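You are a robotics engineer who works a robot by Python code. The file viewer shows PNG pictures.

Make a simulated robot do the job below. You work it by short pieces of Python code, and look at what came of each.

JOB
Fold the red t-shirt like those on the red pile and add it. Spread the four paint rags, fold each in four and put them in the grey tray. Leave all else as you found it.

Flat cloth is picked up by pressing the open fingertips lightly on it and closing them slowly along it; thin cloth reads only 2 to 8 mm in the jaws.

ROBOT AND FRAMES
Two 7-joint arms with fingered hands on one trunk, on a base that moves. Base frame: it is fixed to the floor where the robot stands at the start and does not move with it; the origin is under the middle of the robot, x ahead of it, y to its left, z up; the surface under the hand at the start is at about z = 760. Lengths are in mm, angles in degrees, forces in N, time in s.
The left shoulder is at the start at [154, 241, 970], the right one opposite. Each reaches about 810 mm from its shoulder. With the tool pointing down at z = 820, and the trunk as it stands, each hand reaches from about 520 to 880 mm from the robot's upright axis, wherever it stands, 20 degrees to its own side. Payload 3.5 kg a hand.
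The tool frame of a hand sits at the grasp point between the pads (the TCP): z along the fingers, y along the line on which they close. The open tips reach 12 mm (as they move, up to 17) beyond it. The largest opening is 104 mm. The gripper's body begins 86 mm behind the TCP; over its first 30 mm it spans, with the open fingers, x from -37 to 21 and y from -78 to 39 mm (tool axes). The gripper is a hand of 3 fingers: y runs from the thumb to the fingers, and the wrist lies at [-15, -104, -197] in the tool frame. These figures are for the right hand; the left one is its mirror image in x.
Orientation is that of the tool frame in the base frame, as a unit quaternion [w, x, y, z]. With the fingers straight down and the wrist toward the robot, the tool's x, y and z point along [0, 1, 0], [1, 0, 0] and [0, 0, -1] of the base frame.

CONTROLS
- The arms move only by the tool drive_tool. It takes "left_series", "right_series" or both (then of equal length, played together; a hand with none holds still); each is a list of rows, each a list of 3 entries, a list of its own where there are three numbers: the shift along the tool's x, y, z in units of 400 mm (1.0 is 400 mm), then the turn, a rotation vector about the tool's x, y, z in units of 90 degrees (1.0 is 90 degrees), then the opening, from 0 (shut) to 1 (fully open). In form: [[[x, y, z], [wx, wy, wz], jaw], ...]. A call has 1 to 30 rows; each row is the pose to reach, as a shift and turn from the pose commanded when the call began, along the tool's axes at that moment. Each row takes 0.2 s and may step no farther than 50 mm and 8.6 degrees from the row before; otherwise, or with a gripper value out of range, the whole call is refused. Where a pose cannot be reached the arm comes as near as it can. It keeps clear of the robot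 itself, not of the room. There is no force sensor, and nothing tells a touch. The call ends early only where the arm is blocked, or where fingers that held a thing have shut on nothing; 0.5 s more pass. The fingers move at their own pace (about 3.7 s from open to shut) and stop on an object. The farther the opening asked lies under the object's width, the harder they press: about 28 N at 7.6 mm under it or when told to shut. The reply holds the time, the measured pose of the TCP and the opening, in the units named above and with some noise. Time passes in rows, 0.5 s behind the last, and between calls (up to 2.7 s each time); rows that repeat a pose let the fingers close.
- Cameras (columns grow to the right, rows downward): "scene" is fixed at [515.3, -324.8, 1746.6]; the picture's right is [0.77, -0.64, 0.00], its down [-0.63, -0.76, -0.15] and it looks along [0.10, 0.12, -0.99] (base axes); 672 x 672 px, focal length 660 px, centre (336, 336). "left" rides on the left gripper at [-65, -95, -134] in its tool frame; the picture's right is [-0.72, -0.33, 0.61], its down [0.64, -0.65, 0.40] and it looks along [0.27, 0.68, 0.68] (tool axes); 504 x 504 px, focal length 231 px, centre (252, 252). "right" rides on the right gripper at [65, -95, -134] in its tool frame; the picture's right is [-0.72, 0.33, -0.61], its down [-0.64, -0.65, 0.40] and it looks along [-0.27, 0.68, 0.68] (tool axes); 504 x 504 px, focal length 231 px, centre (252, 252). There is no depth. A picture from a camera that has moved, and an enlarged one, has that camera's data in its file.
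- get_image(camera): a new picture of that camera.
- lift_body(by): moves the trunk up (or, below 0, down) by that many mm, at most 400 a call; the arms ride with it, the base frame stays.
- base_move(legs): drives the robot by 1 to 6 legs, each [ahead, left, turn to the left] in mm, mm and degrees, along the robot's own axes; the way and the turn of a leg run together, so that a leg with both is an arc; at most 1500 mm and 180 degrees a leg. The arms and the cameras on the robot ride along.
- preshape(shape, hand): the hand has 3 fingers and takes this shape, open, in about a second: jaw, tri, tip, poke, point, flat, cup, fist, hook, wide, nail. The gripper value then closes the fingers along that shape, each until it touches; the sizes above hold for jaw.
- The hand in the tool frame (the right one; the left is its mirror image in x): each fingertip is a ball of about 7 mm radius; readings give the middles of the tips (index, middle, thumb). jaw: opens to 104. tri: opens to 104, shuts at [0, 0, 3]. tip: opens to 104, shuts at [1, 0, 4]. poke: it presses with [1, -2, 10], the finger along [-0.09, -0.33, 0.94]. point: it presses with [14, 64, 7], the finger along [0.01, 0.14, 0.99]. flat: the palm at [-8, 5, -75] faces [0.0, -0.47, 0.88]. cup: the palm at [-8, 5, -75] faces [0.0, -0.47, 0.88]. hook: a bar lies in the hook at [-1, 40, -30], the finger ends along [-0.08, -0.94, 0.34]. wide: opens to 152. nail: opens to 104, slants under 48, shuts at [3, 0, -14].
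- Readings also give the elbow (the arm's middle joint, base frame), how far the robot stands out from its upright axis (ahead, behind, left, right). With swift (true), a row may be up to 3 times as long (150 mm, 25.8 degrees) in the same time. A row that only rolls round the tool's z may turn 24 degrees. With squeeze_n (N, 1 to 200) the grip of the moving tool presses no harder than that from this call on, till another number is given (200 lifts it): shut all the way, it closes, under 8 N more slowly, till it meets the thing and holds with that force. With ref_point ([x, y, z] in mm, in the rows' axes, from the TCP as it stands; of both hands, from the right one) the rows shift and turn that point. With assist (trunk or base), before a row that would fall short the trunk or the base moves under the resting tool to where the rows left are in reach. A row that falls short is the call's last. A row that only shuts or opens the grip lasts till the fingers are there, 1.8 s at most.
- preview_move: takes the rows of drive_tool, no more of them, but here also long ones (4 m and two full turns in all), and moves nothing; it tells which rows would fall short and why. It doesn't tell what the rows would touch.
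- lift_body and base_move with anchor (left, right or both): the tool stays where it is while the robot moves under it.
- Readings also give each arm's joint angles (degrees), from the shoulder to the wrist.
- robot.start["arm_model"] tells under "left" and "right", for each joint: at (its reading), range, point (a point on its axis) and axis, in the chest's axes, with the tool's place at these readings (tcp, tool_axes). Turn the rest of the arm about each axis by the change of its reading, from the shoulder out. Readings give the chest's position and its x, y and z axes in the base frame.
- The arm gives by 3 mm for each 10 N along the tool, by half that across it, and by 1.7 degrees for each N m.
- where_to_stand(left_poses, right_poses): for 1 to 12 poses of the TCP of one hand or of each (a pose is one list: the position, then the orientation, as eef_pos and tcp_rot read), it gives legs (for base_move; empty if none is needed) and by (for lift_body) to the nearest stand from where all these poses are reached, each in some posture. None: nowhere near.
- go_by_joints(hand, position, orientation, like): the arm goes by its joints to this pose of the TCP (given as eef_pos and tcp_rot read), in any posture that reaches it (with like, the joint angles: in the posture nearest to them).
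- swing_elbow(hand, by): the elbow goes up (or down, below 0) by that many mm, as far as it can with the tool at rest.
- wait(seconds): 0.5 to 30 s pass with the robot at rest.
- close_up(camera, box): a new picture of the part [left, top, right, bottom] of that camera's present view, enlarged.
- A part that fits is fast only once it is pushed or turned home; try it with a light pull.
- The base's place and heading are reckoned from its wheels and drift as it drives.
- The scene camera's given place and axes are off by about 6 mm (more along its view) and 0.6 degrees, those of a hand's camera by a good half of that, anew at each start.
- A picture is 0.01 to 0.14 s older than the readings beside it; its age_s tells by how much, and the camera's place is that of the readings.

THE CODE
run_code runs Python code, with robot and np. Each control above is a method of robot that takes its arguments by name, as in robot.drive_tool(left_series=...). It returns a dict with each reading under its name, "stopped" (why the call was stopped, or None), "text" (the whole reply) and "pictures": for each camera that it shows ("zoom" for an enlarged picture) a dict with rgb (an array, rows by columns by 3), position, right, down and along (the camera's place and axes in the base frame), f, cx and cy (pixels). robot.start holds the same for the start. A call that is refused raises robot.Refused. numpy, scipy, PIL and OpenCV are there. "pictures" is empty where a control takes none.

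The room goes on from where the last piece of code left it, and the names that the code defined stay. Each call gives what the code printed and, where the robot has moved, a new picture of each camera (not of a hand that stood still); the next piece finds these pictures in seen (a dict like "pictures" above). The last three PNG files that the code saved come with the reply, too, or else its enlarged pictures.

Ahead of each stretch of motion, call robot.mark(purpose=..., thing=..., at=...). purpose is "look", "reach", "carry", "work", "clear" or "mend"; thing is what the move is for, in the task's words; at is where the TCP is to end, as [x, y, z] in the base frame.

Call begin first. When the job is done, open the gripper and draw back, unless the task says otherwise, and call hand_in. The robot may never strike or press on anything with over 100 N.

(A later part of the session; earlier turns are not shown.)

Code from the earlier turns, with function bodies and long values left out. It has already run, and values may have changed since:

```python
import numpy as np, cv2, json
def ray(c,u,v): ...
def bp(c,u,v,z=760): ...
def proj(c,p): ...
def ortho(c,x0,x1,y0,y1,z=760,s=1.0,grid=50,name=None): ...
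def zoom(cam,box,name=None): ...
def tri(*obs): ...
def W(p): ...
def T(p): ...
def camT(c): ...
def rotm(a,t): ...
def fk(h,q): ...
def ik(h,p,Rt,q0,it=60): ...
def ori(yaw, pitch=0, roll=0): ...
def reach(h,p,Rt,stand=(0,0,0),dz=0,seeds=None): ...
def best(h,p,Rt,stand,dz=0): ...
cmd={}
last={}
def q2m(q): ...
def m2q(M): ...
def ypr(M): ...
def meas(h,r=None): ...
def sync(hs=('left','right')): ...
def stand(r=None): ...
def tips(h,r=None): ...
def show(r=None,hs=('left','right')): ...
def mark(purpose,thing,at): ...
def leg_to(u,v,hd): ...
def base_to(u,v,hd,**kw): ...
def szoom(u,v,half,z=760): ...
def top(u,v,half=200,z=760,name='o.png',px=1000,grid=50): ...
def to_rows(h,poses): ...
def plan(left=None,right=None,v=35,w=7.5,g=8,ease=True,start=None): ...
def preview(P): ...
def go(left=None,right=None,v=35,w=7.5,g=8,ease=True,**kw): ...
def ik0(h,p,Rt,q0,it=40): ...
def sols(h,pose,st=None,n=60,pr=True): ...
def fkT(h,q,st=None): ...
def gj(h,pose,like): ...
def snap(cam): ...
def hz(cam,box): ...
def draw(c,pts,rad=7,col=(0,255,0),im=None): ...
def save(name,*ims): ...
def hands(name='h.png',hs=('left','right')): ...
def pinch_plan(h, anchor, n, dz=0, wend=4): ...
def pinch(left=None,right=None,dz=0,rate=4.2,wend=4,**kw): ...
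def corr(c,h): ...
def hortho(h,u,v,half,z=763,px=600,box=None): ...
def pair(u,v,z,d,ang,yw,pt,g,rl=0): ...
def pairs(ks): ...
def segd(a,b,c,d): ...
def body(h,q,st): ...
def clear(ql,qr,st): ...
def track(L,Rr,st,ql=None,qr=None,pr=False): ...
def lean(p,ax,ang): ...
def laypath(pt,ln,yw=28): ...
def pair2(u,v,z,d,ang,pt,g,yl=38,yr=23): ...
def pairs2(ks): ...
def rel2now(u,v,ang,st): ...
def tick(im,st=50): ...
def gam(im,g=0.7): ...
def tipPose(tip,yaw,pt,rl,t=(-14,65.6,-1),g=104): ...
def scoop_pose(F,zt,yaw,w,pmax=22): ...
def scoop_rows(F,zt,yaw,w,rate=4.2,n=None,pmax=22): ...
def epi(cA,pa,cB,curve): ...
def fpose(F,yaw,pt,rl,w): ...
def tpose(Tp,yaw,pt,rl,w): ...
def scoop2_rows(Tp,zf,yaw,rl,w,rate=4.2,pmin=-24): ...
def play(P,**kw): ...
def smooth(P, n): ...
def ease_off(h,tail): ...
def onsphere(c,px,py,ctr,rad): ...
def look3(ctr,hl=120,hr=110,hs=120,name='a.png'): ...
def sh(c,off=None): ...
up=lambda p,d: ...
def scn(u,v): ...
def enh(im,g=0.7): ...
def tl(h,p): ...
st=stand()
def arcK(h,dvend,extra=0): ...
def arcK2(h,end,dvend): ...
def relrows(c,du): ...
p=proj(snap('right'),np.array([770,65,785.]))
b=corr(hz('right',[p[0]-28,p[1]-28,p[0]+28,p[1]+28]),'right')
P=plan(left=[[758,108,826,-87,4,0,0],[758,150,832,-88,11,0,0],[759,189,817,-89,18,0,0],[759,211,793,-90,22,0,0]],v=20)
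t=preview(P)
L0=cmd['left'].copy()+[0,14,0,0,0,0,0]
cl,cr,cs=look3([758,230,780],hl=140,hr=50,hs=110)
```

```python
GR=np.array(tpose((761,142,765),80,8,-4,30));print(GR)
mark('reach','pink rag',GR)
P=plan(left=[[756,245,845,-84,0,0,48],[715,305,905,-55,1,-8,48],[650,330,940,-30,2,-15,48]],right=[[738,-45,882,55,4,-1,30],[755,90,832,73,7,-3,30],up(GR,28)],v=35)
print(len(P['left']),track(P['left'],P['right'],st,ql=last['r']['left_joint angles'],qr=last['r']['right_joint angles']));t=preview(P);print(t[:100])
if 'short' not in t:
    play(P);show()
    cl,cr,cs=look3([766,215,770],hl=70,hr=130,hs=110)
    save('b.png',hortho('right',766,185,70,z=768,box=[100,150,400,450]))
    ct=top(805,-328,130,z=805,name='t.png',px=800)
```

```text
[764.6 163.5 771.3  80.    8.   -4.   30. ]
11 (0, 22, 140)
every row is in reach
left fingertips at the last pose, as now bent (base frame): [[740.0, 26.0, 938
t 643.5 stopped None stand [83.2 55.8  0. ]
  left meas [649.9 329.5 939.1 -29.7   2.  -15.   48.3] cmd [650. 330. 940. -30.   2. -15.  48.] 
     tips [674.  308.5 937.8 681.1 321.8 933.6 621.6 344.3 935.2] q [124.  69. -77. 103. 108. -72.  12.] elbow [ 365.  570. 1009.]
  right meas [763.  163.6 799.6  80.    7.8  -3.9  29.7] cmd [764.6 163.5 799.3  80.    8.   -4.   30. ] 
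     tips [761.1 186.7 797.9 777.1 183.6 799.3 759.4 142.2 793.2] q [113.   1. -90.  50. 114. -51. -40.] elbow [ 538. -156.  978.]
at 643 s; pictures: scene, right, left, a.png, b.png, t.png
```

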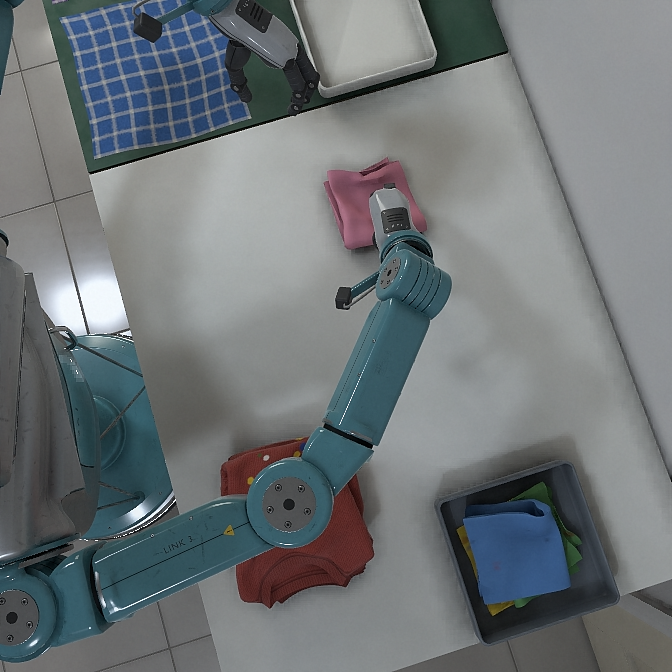

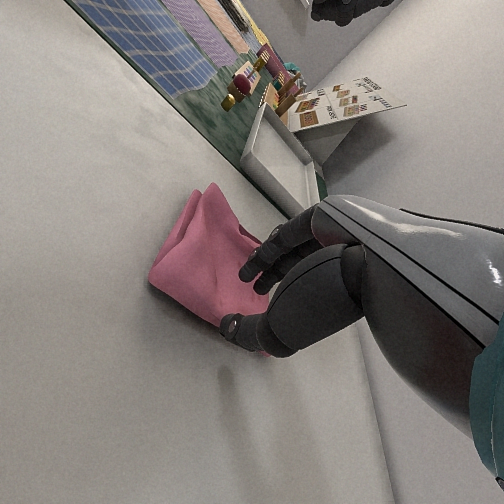

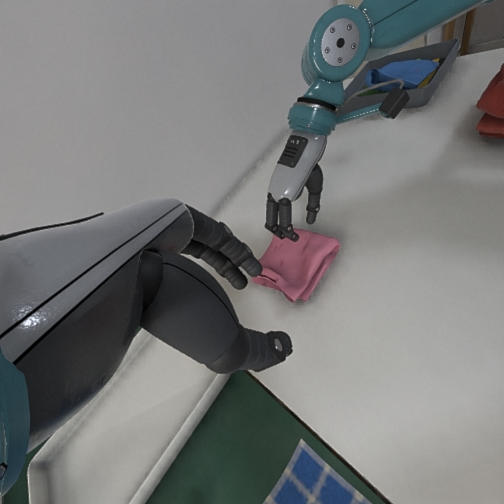

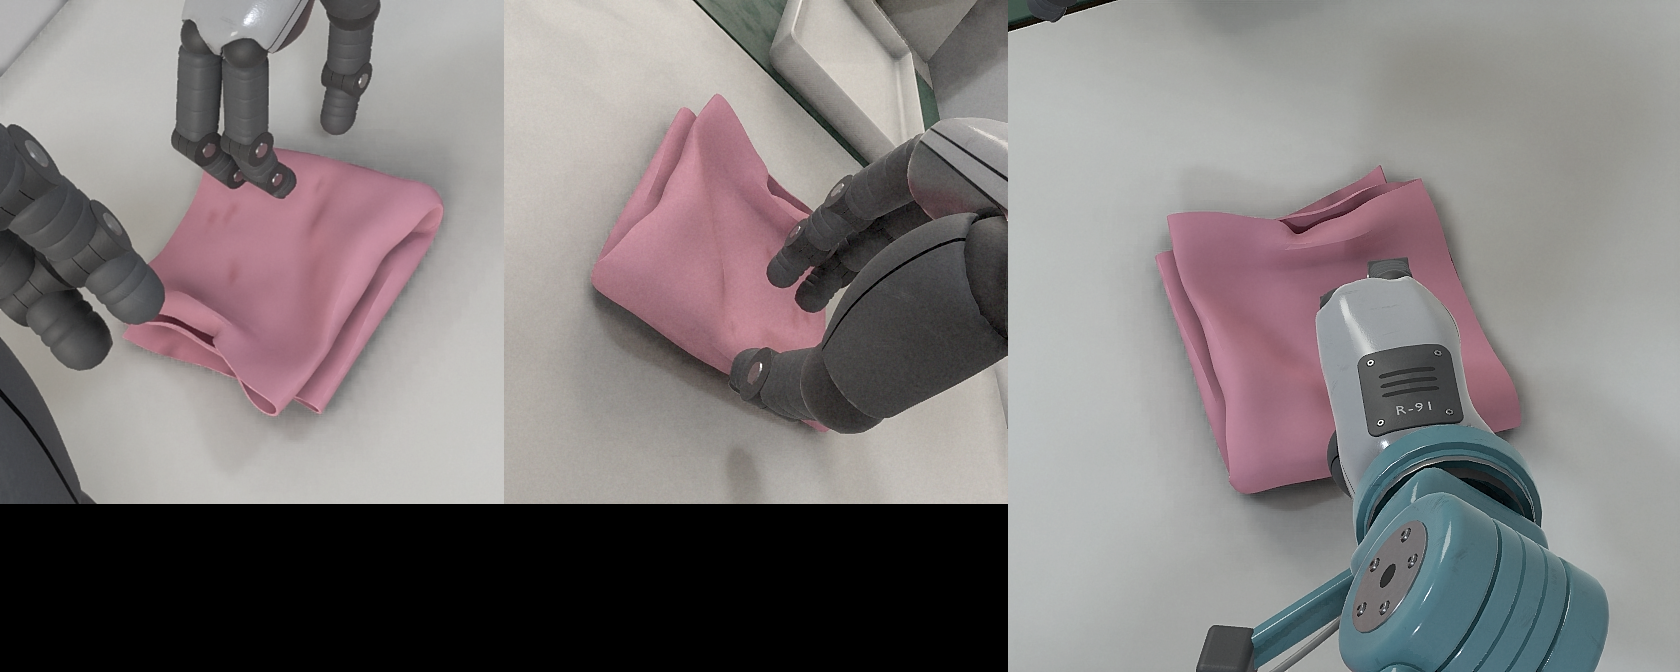

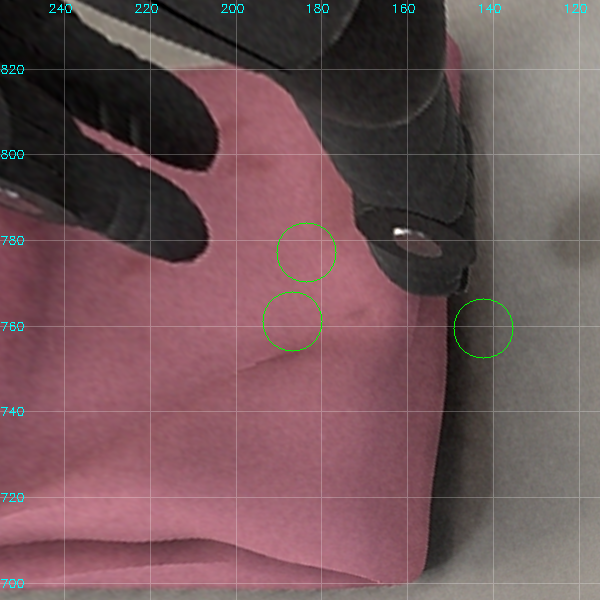

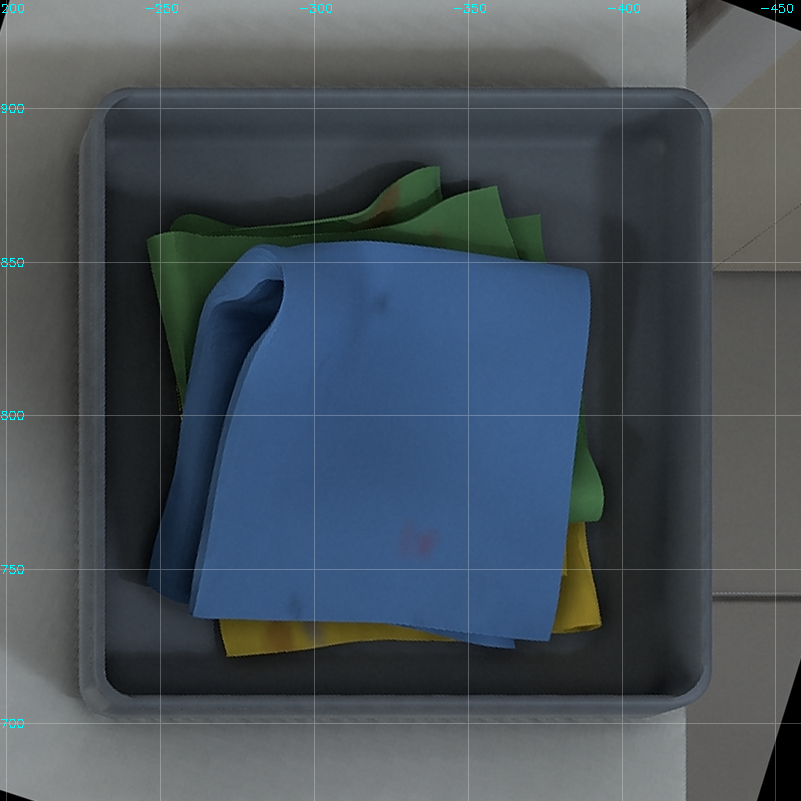

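```python
GR=np.array(tpose((761,141,765),80,8,-4,30))
go(right=[up(GR,8),GR],v=14)
pinch(right=1,dz=-1.5,wend=10,squeeze_n=12);show(hs=('right',))
mark('carry','pink rag',[752,-336,828])
play({'right':ease_off('right',[(0,2,16),(0,6,30),(0,12,48)])});show(hs=('right',))
cl,cr,cs=look3([766,195,790],hl=70,hr=130,hs=110)
K1=[[768,184,868,80,9,-4,0],[775,130,930,70,9,-3,0],[830,-40,965,38,14,-1,0],[900,-230,965,4,20,0,0],[936,-330,935,-10,24,0,0]]
K2=[[936,-336,900,-10,24,0,0],[876,-336,892,-10,22,0,0],[815,-336,868,-10,18,0,0],[776,-336,846,-10,14,0,0],[752,-336,830,-10,11,0,0]]
P=plan(right=K1+K2,v=30);t=preview(P);print(len(P['right']),t[:300])
print(track([cmd['left']]*len(P['right']),P['right'],st,ql=last['r']['left_joint angles'],qr=last['r']['right_joint angles']))
```

```text
t 647.1 stopped None stand [83.2 55.8  0. ]
  right meas [765.3 171.6 773.   79.9   7.9  -4.   10.1] cmd [766.3 172.3 771.2  80.    8.   -4.    0. ] 
     tips [761.  183.  770.1 778.  180.5 773.1 764.7 164.7 771.8] q [109.  -1. -89.  46. 113. -50. -43.] elbow [ 536. -144.  961.]
t 648.8 stopped None stand [83.2 55.9  0. ]
  right meas [765.  184.5 820.   80.    7.8  -4.1   7.4] cmd [766.3 184.3 819.2  80.    8.   -4.    0. ] 
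     tips [759.9 194.9 818.7 777.7 193.1 819.2 764.7 178.6 818.6] q [114.  -4. -86.  43. 113. -55. -41.] elbow [ 534. -129.  985.]
30 every row is in reach
right fingertips at the last pose, as now bent (base frame): [[574.0, -600.0, 829.0], [566.0, -615.0, 829.0], [558.0, -596.0, 828.0]]
(0, 16, 118)
at 649 s; pictures: scene, right, a.png
```

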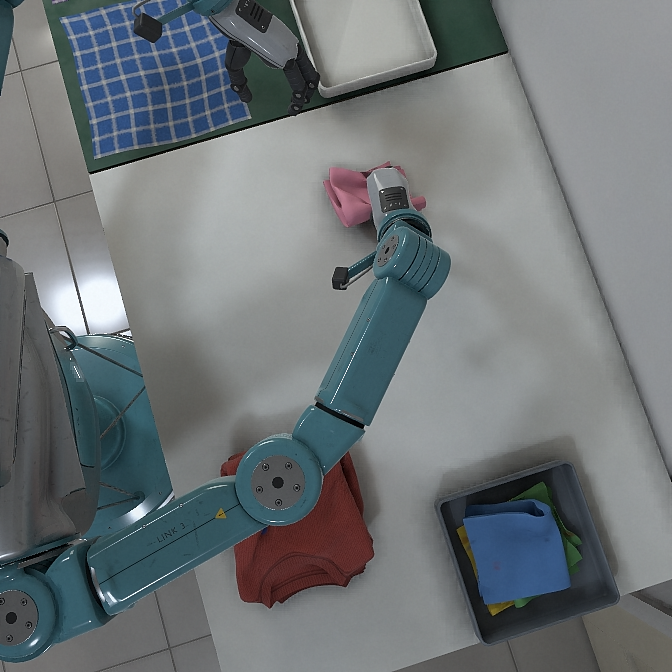

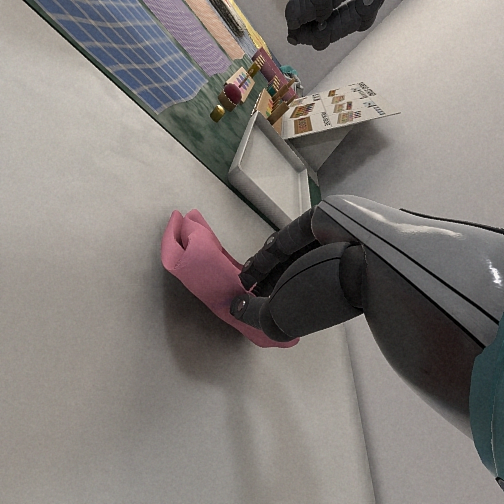

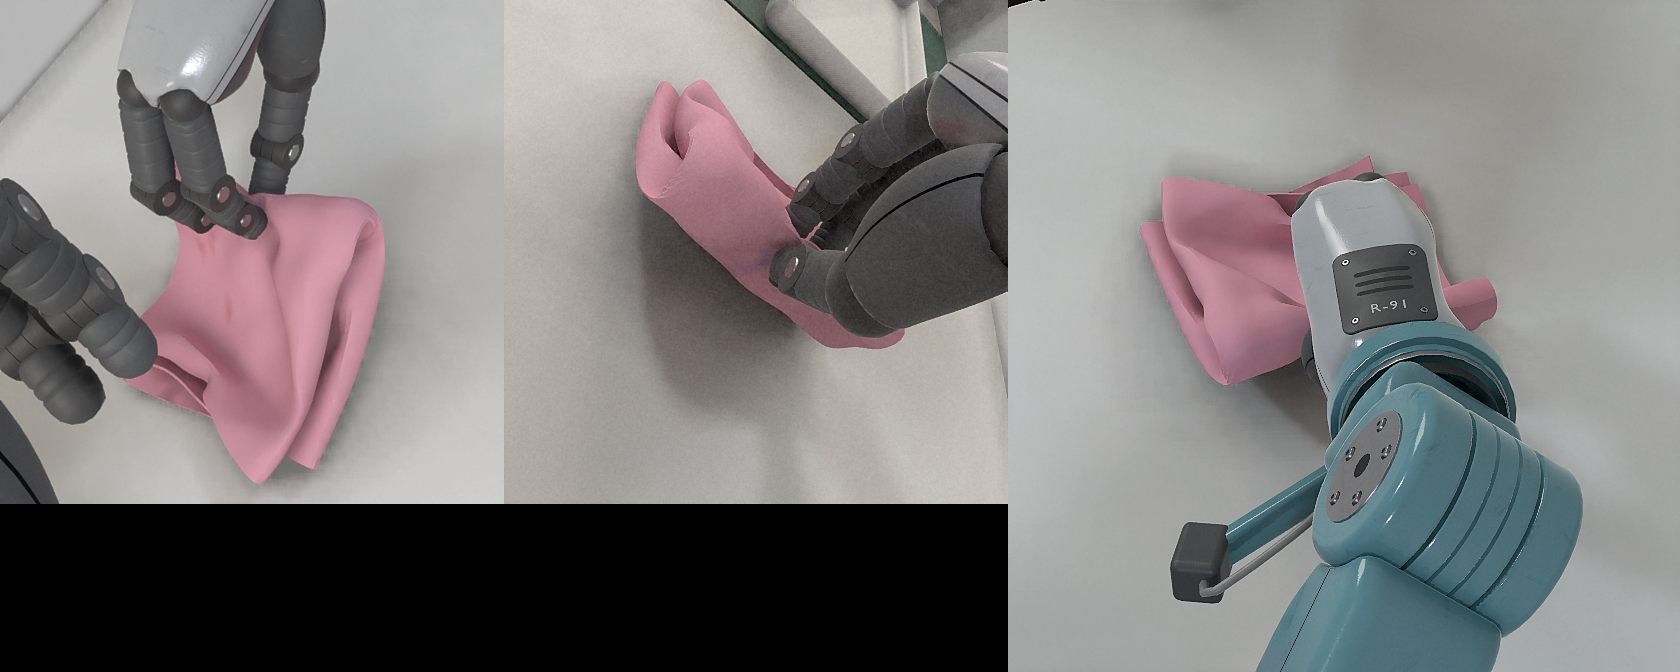

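```python
go(right=K1,v=30);show(hs=('right',))
cl,cr,cs=look3([900,-325,860],hl=40,hr=170,hs=130)
```

```text
t 654.0 stopped None stand [83.2 55.8  0. ]
  right meas [ 935.2 -331.   934.9  -10.    24.1    0.1    7.6] cmd [ 936. -330.  935.  -10.   24.    0.    0.] 
     tips [ 944.5 -325.8  935.8  944.  -343.7  936.4  928.9 -331.9  930.9] q [ 132.   37. -113.   51.   78.  -37.   36.] elbow [ 481. -341. 1052.]
at 655 s; pictures: scene, right, a.png
```

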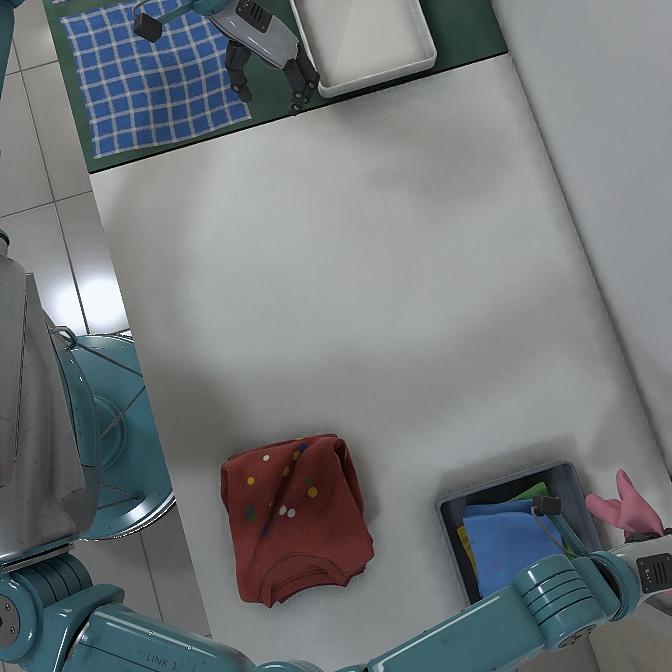

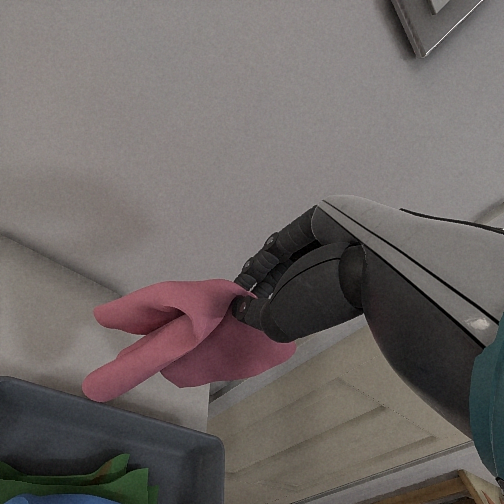

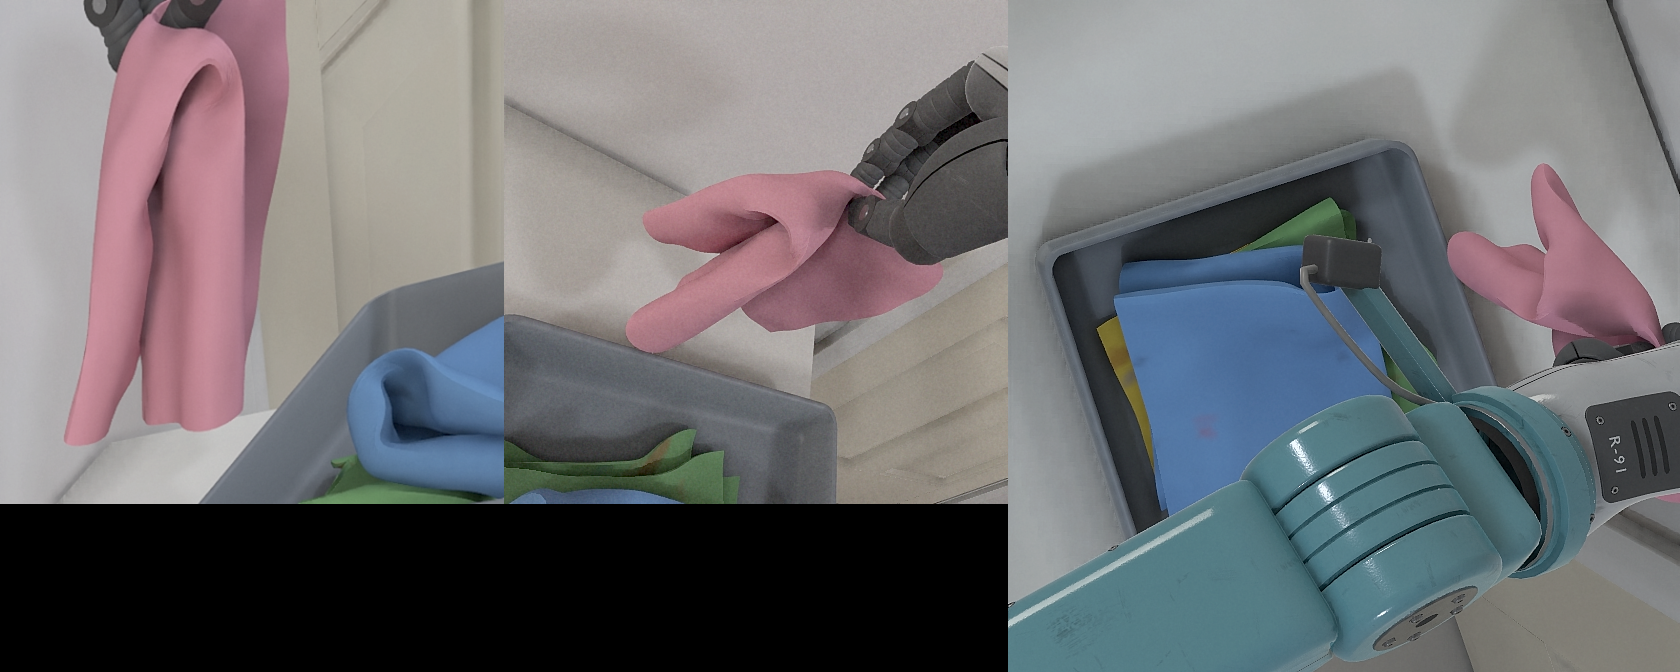

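```python
print('near',tri((cl,235,420),(cr,632-504,335),(cs,1450-1008,245)))
print('far',tri((cl,70,440),(cr,645-504,218),(cs,1543-1008,165)))
print('right low',bp(cr,770-504,330,825),onsphere(cr,770-504,330,cmd['right'][:3],125))
print('loop',tri((cl,405,350),(ct,*proj(ct,np.array([846,-285,805.])))))
c2=corr(hz('left',[385,40,465,120]),'left');save('a.png',enh(c2['rgb'],0.8))
o,d=ray(ct,*proj(ct,np.array([759,-335,805.])));print([(z,proj(c2,o+d*(z-o[2])/d[2]).round()) for z in(795,805,815)])
```

```text
near (array([ 897.4, -280.6,  831.4]), [2.1, 1.5, 1.8])
far (array([ 950. , -255.9,  844.6]), [2.3, 4.2, 2.0])
right low [ 924.7 -351.1  825. ] [array([ 834.9, -267.6,  974. ]), array([ 931.8, -357.8,  813.2])]
loop (array([ 832.5, -278.7,  842.9]), [3.7, 3.7])
[(795, array([202., 200.])), (805, array([207., 171.])), (815, array([212., 141.]))]
at 655 s; pictures: a.png
```

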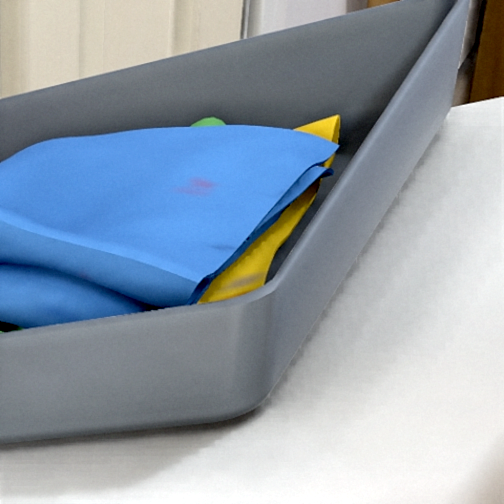

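```python
K2=[[953,-338,922,-10,26,0,0],[950,-342,889,-10,26,0,0],[886,-343,888,-10,23,0,0],[820,-343,872,-10,19,0,0],[778,-343,848,-10,15,0,0],[752,-343,826,-10,12,0,0]]
P=plan(right=K2,v=22);t=preview(P);print(len(P['right']),t[:200])
if 'short' not in t:
    play(P);show(hs=('right',))
    cl,cr,cs=look3([800,-328,815],hl=40,hr=150,hs=130)
```

```text
14 every row is in reach
right fingertips at the last pose, as now bent (base frame): [[571.0, -606.0, 825.0], [563.0, -621.0, 825.0], [554.0, -605.0, 824.0]]
t 658.3 stopped None stand [83.2 55.8  0. ]
  right meas [ 750.5 -343.4  826.1  -10.1   11.8    0.3    7.4] cmd [ 752. -343.  826.  -10.   12.    0.    0.] 
     tips [ 759.9 -338.1  825.2  759.4 -356.   825.3  743.5 -344.   823.4] q [ 140.   70. -121.  104.   58.  -51.   58.] elbow [ 356. -455. 1023.]
at 658 s; pictures: scene, right, a.png
```

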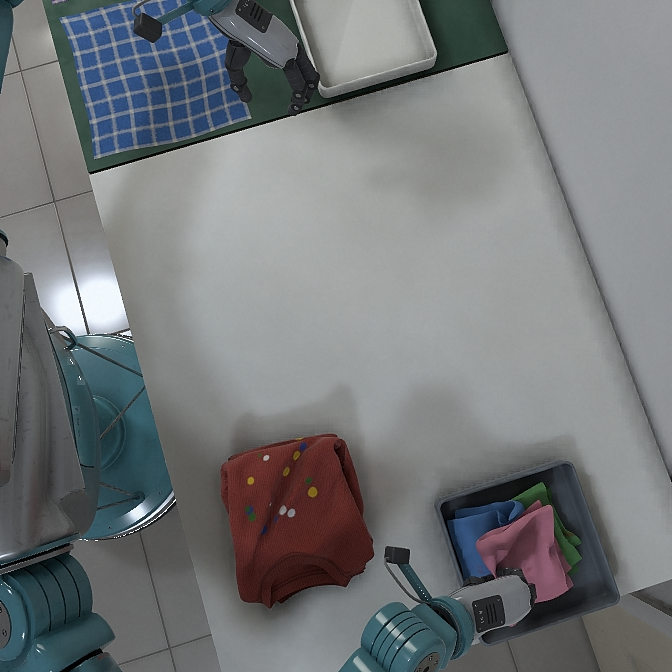

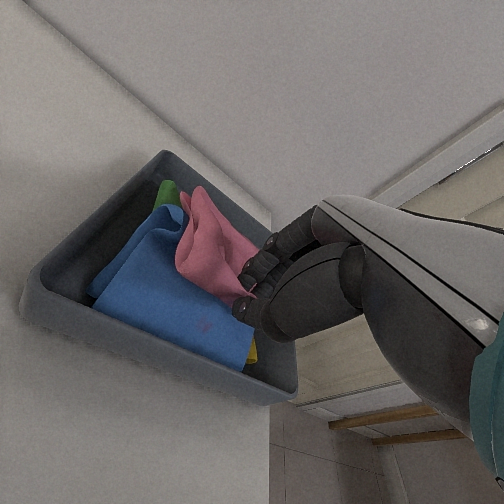

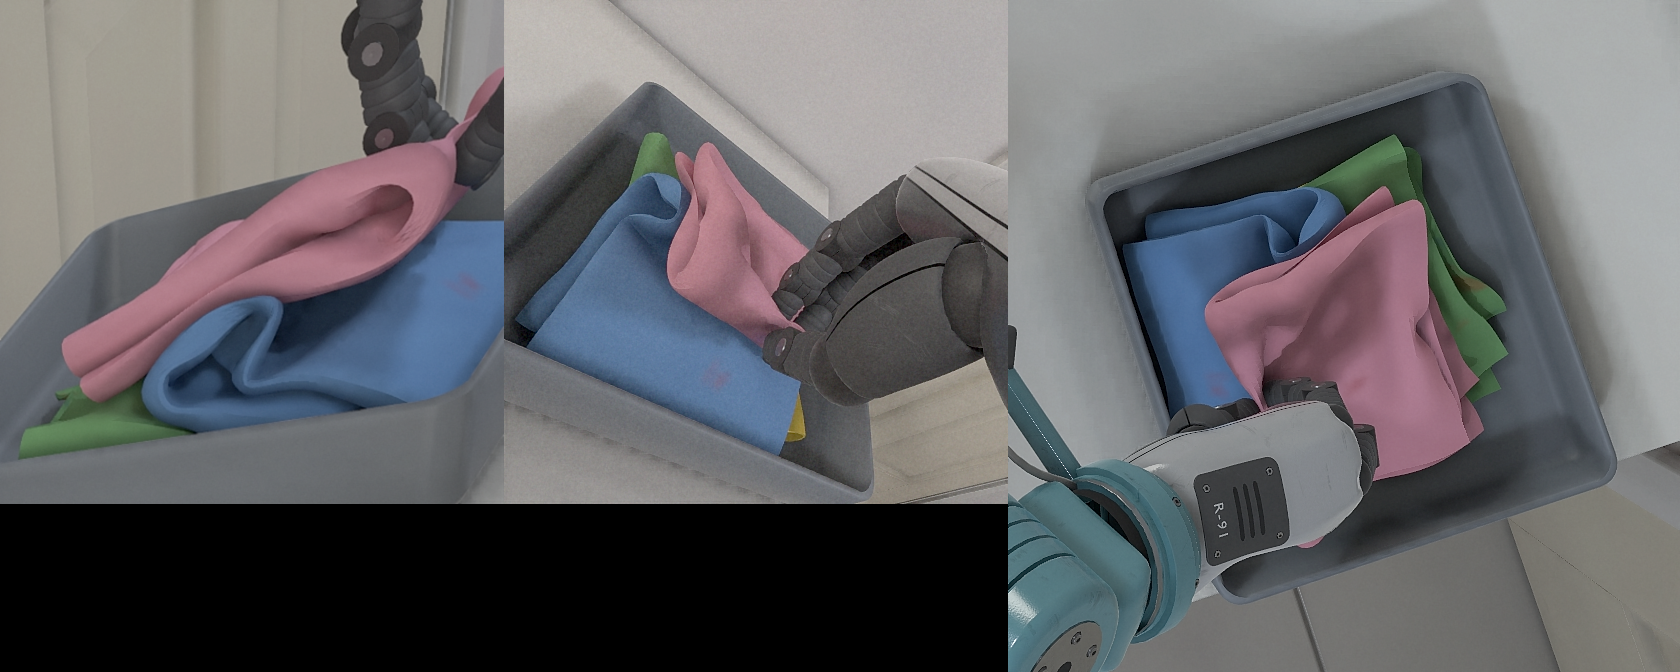

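```python
mark('clear','pink rag',[735,-335,900])
c=cmd['right'].copy()
play({'right':np.array([c+[-1,0,-3,0,0,0,7],c+[-4,0,-4,0,0,0,14],c+[-8,0,-4,0,-1,0,20],c+[-13,0,-2,0,-2,0,24],c+[-19,0,6,0,-3,0,26],c+[-23,2,22,1,-4,0,28],c+[-22,5,48,3,-5,0,30],c+[-17,8,74,5,-6,0,32]])});show(hs=('right',))
cl,cr,cs=look3([790,-328,810],hl=40,hr=130,hs=130)
```

```text
t 660.4 stopped None stand [83.2 55.9  0. ]
  right meas [ 733.8 -335.3  900.2   -5.1    6.     0.2   30.1] cmd [ 735. -335.  900.   -5.    6.    0.   32.] 
     tips [ 757.4 -331.7  898.1  756.5 -347.8  898.7  710.3 -333.4  894.8] q [ 148.   68. -115.   99.   78.  -62.   40.] elbow [ 354. -450. 1047.]
at 660 s; pictures: scene, right, a.png
```

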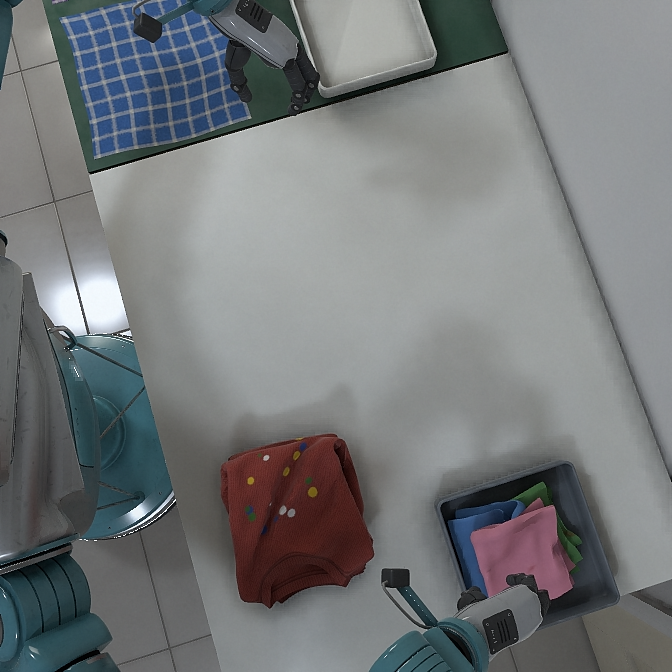

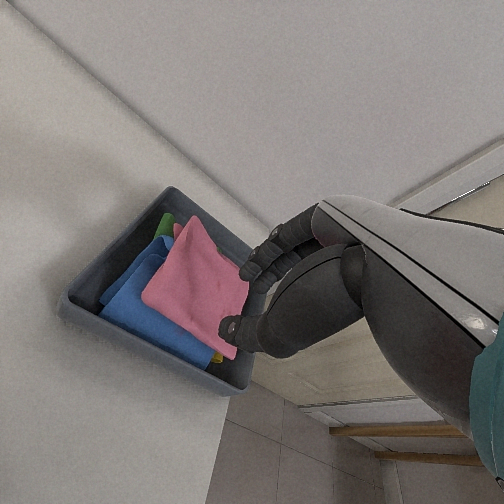

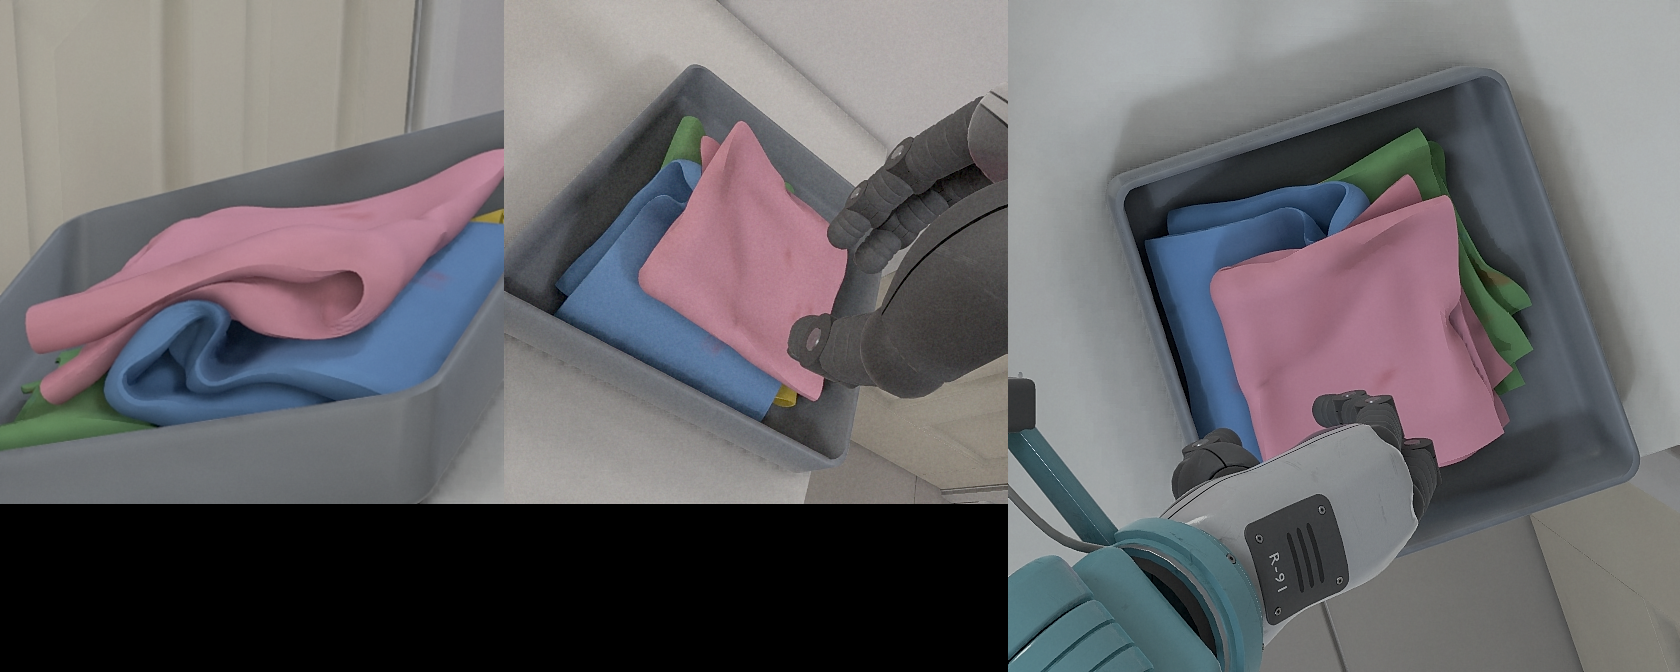

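```python
ct=top(805,-328,120,z=805,name='t.png',px=900)
a=corr(hz('right',[85,195,215,325]),'right');p=proj(snap('left'),np.array([790,-290,805.]));b=corr(hz('left',[p[0]-38,p[1]-38,p[0]+38,p[1]+38]),'left')
save('a.png',enh(a['rgb'],0.7),enh(b['rgb'],0.8))
```

```text
at 660 s; pictures: t.png, a.png
```

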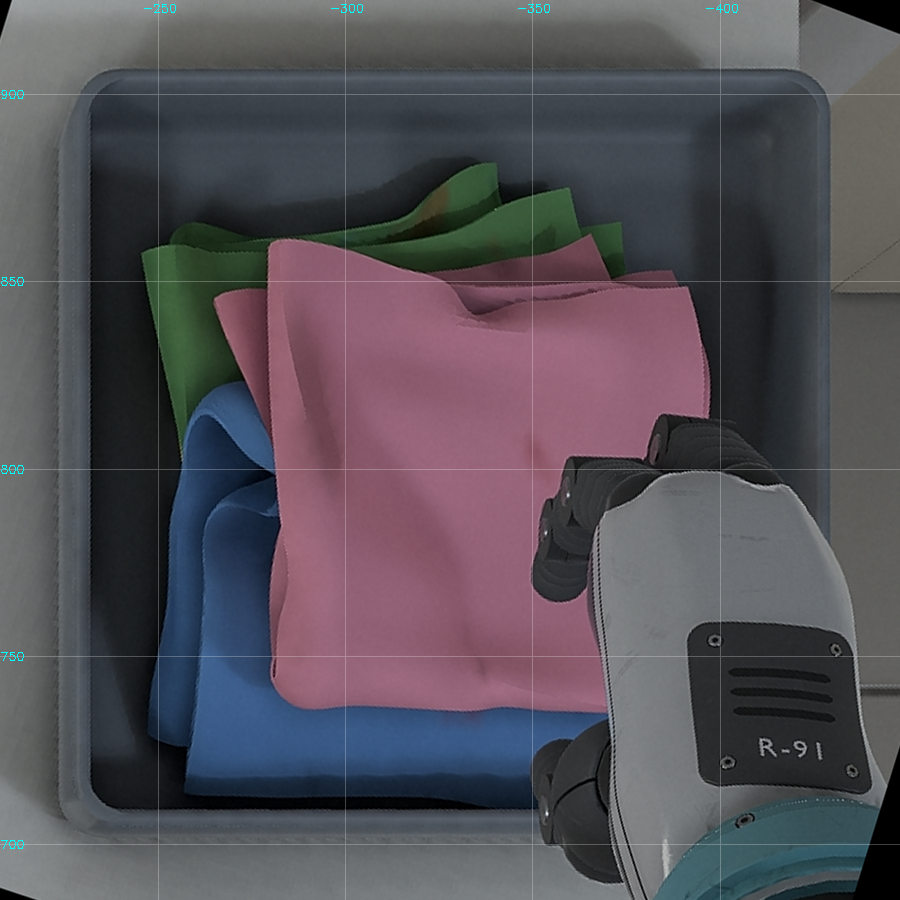

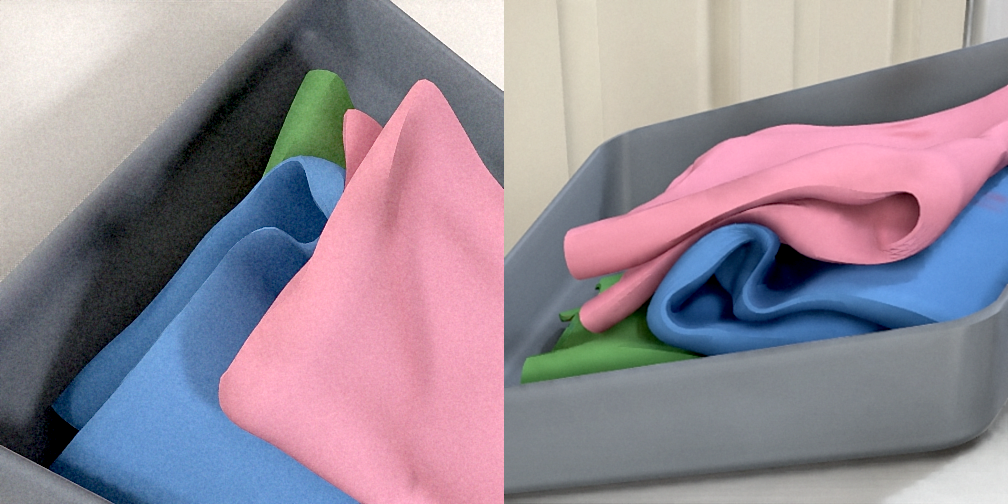

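```python
def tp_(u,v): return (ct,*proj(ct,np.array([u,v,805.])))
print('spot',tri((cr,789-504,258),tp_(805,-350)))
print('far-left top',tri((cr,740-504,122),tp_(861,-281)))
print('far-left low',tri((cr,703-504,137),tp_(846,-266)))
print('spine left',tri((cr,641-504,275),tp_(741,-281)))
print('kink',tri((cr,737-504,318),tp_(748,-336)))
print('blue near-left',tri((cr,556-504,315),tp_(713,-257)))
print('rim nl',tri((cr,694-504,65),tp_(903,-229)))
print('green',tri((cr,682-504,118),tp_(858,-246)))
```

```text
spot (array([ 804.8, -349.9,  805.9]), [0.2, 0.2])
far-left top (array([ 854.5, -276.4,  828.4]), [0.2, 0.2])
far-left low (array([ 845.2, -264.9,  807.6]), [0.6, 0.6])
spine left (array([ 739.3, -279.1,  817.1]), [0.4, 0.4])
kink (array([ 746.7, -332.6,  814.5]), [1.0, 1.0])
blue near-left (array([ 715.1, -260. ,  792.8]), [1.2, 1.2])
rim nl (array([ 904.5, -229.7,  800.6]), [0.1, 0.1])
green (array([ 860.7, -247.2,  794.5]), [0.5, 0.5])
at 660 s; pictures: none, as the robot has not moved
```

```python
K=[[680,-335,1010,0,4,0,70]]
mark('clear','pink rag',K[0])
P=plan(right=K,v=30);t=preview(P);print(t[:100])
if 'short' not in t:
    play(P);show()
    ct=top(805,-328,120,z=805,name='t.png',px=800)
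    cp=top(515,-190,140,z=830,name='o.png',px=800)
    save('a.png',gam(robot.start['pictures']['scene']['rgb'],0.85),gam(snap('scene')['rgb'],0.85))
```

```text
every row is in reach
right fingertips at the last pose, as now bent (base frame): [[521.0, -575.0, 
t 662.1 stopped None stand [83.2 55.8  0. ]
  left meas [649.8 329.8 938.9 -29.9   1.8 -15.   48.3] cmd [650. 330. 940. -30.   2. -15.  48.] 
     tips [673.8 308.7 937.6 680.9 322.  933.3 621.5 344.7 935.1] q [124.  69. -77. 103. 108. -72.  12.] elbow [ 365.  571. 1010.]
  right meas [ 678.4 -335.8 1010.    -0.2    3.9    0.    70.4] cmd [ 680. -335. 1010.    0.    4.    0.   70.] 
     tips [ 720.2 -330.1 1008.1  721.1 -347.3 1008.4  635.1 -335.1 1004.2] q [151.  69. -96.  96.  88. -83.  28.] elbow [ 342. -452. 1058.]
at 662 s; pictures: scene, right, t.png, o.png, a.png
```

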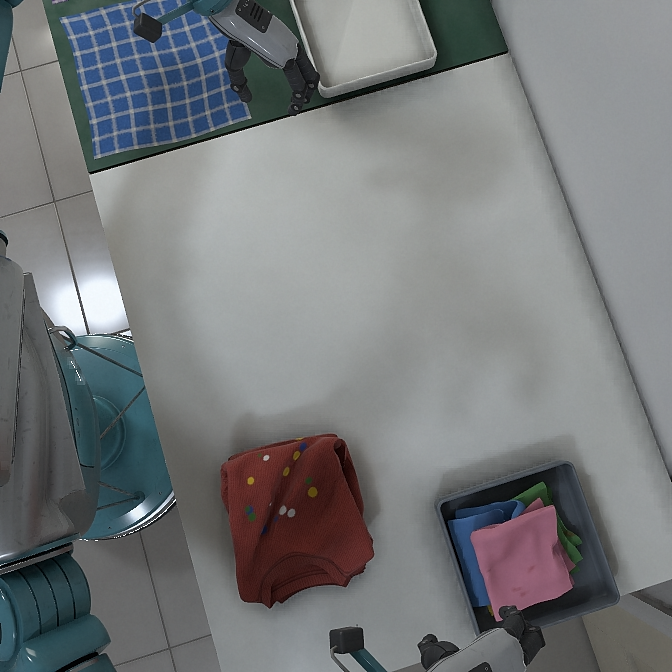

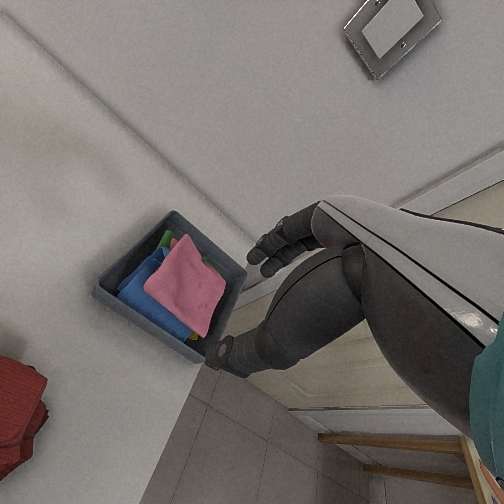

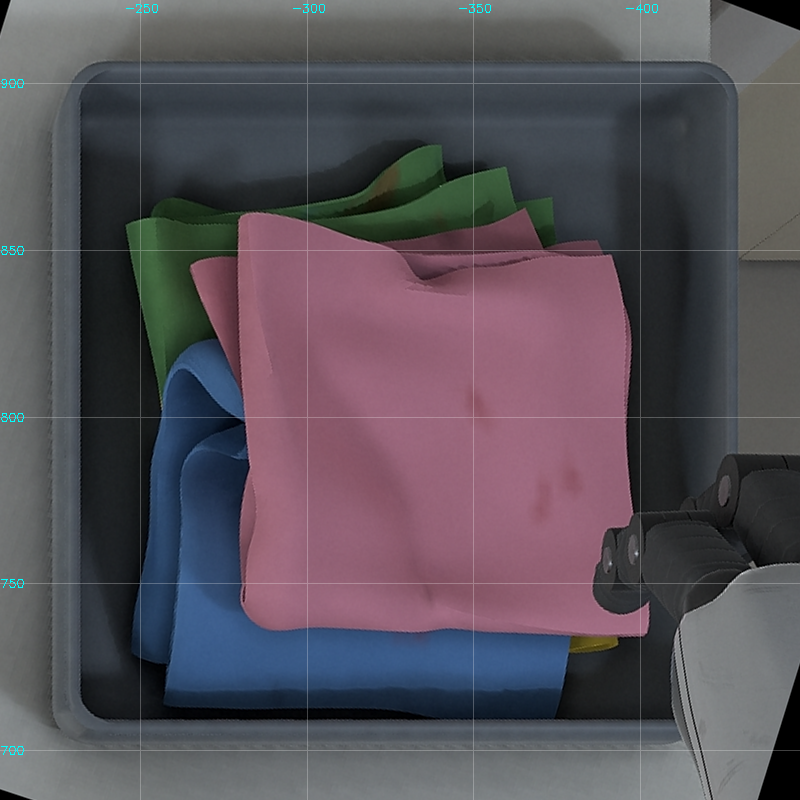

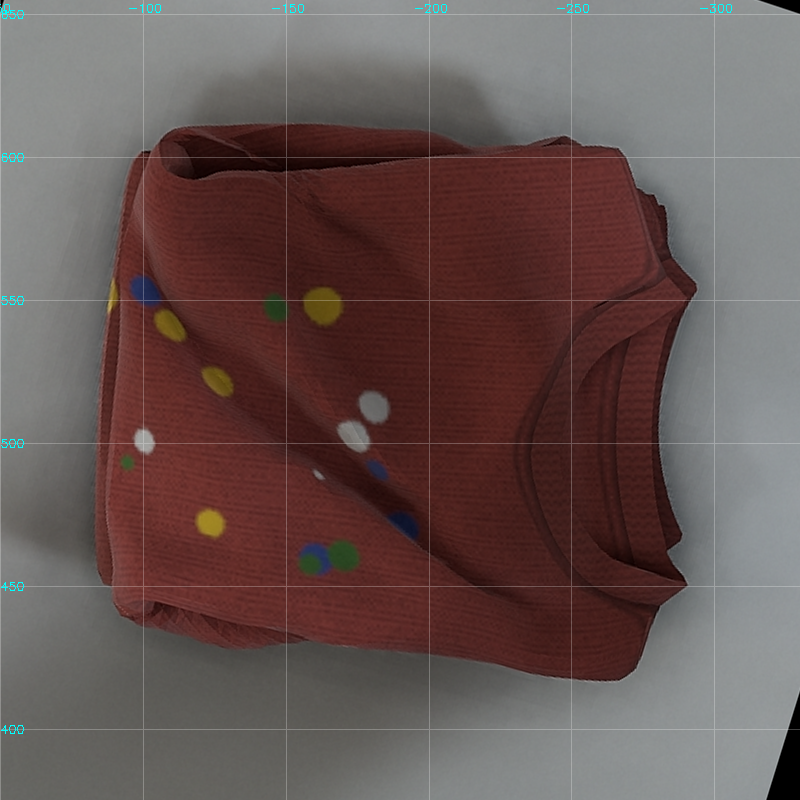

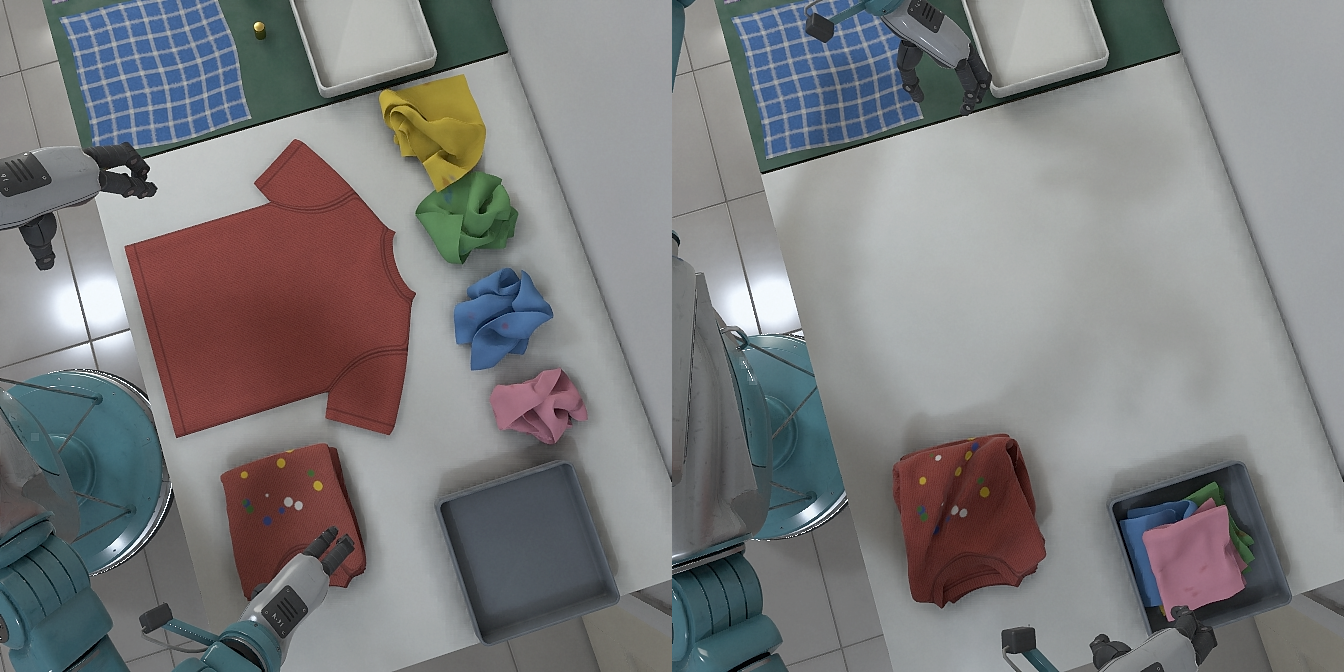

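Request:
hand_in()

```text
Handed in.
```

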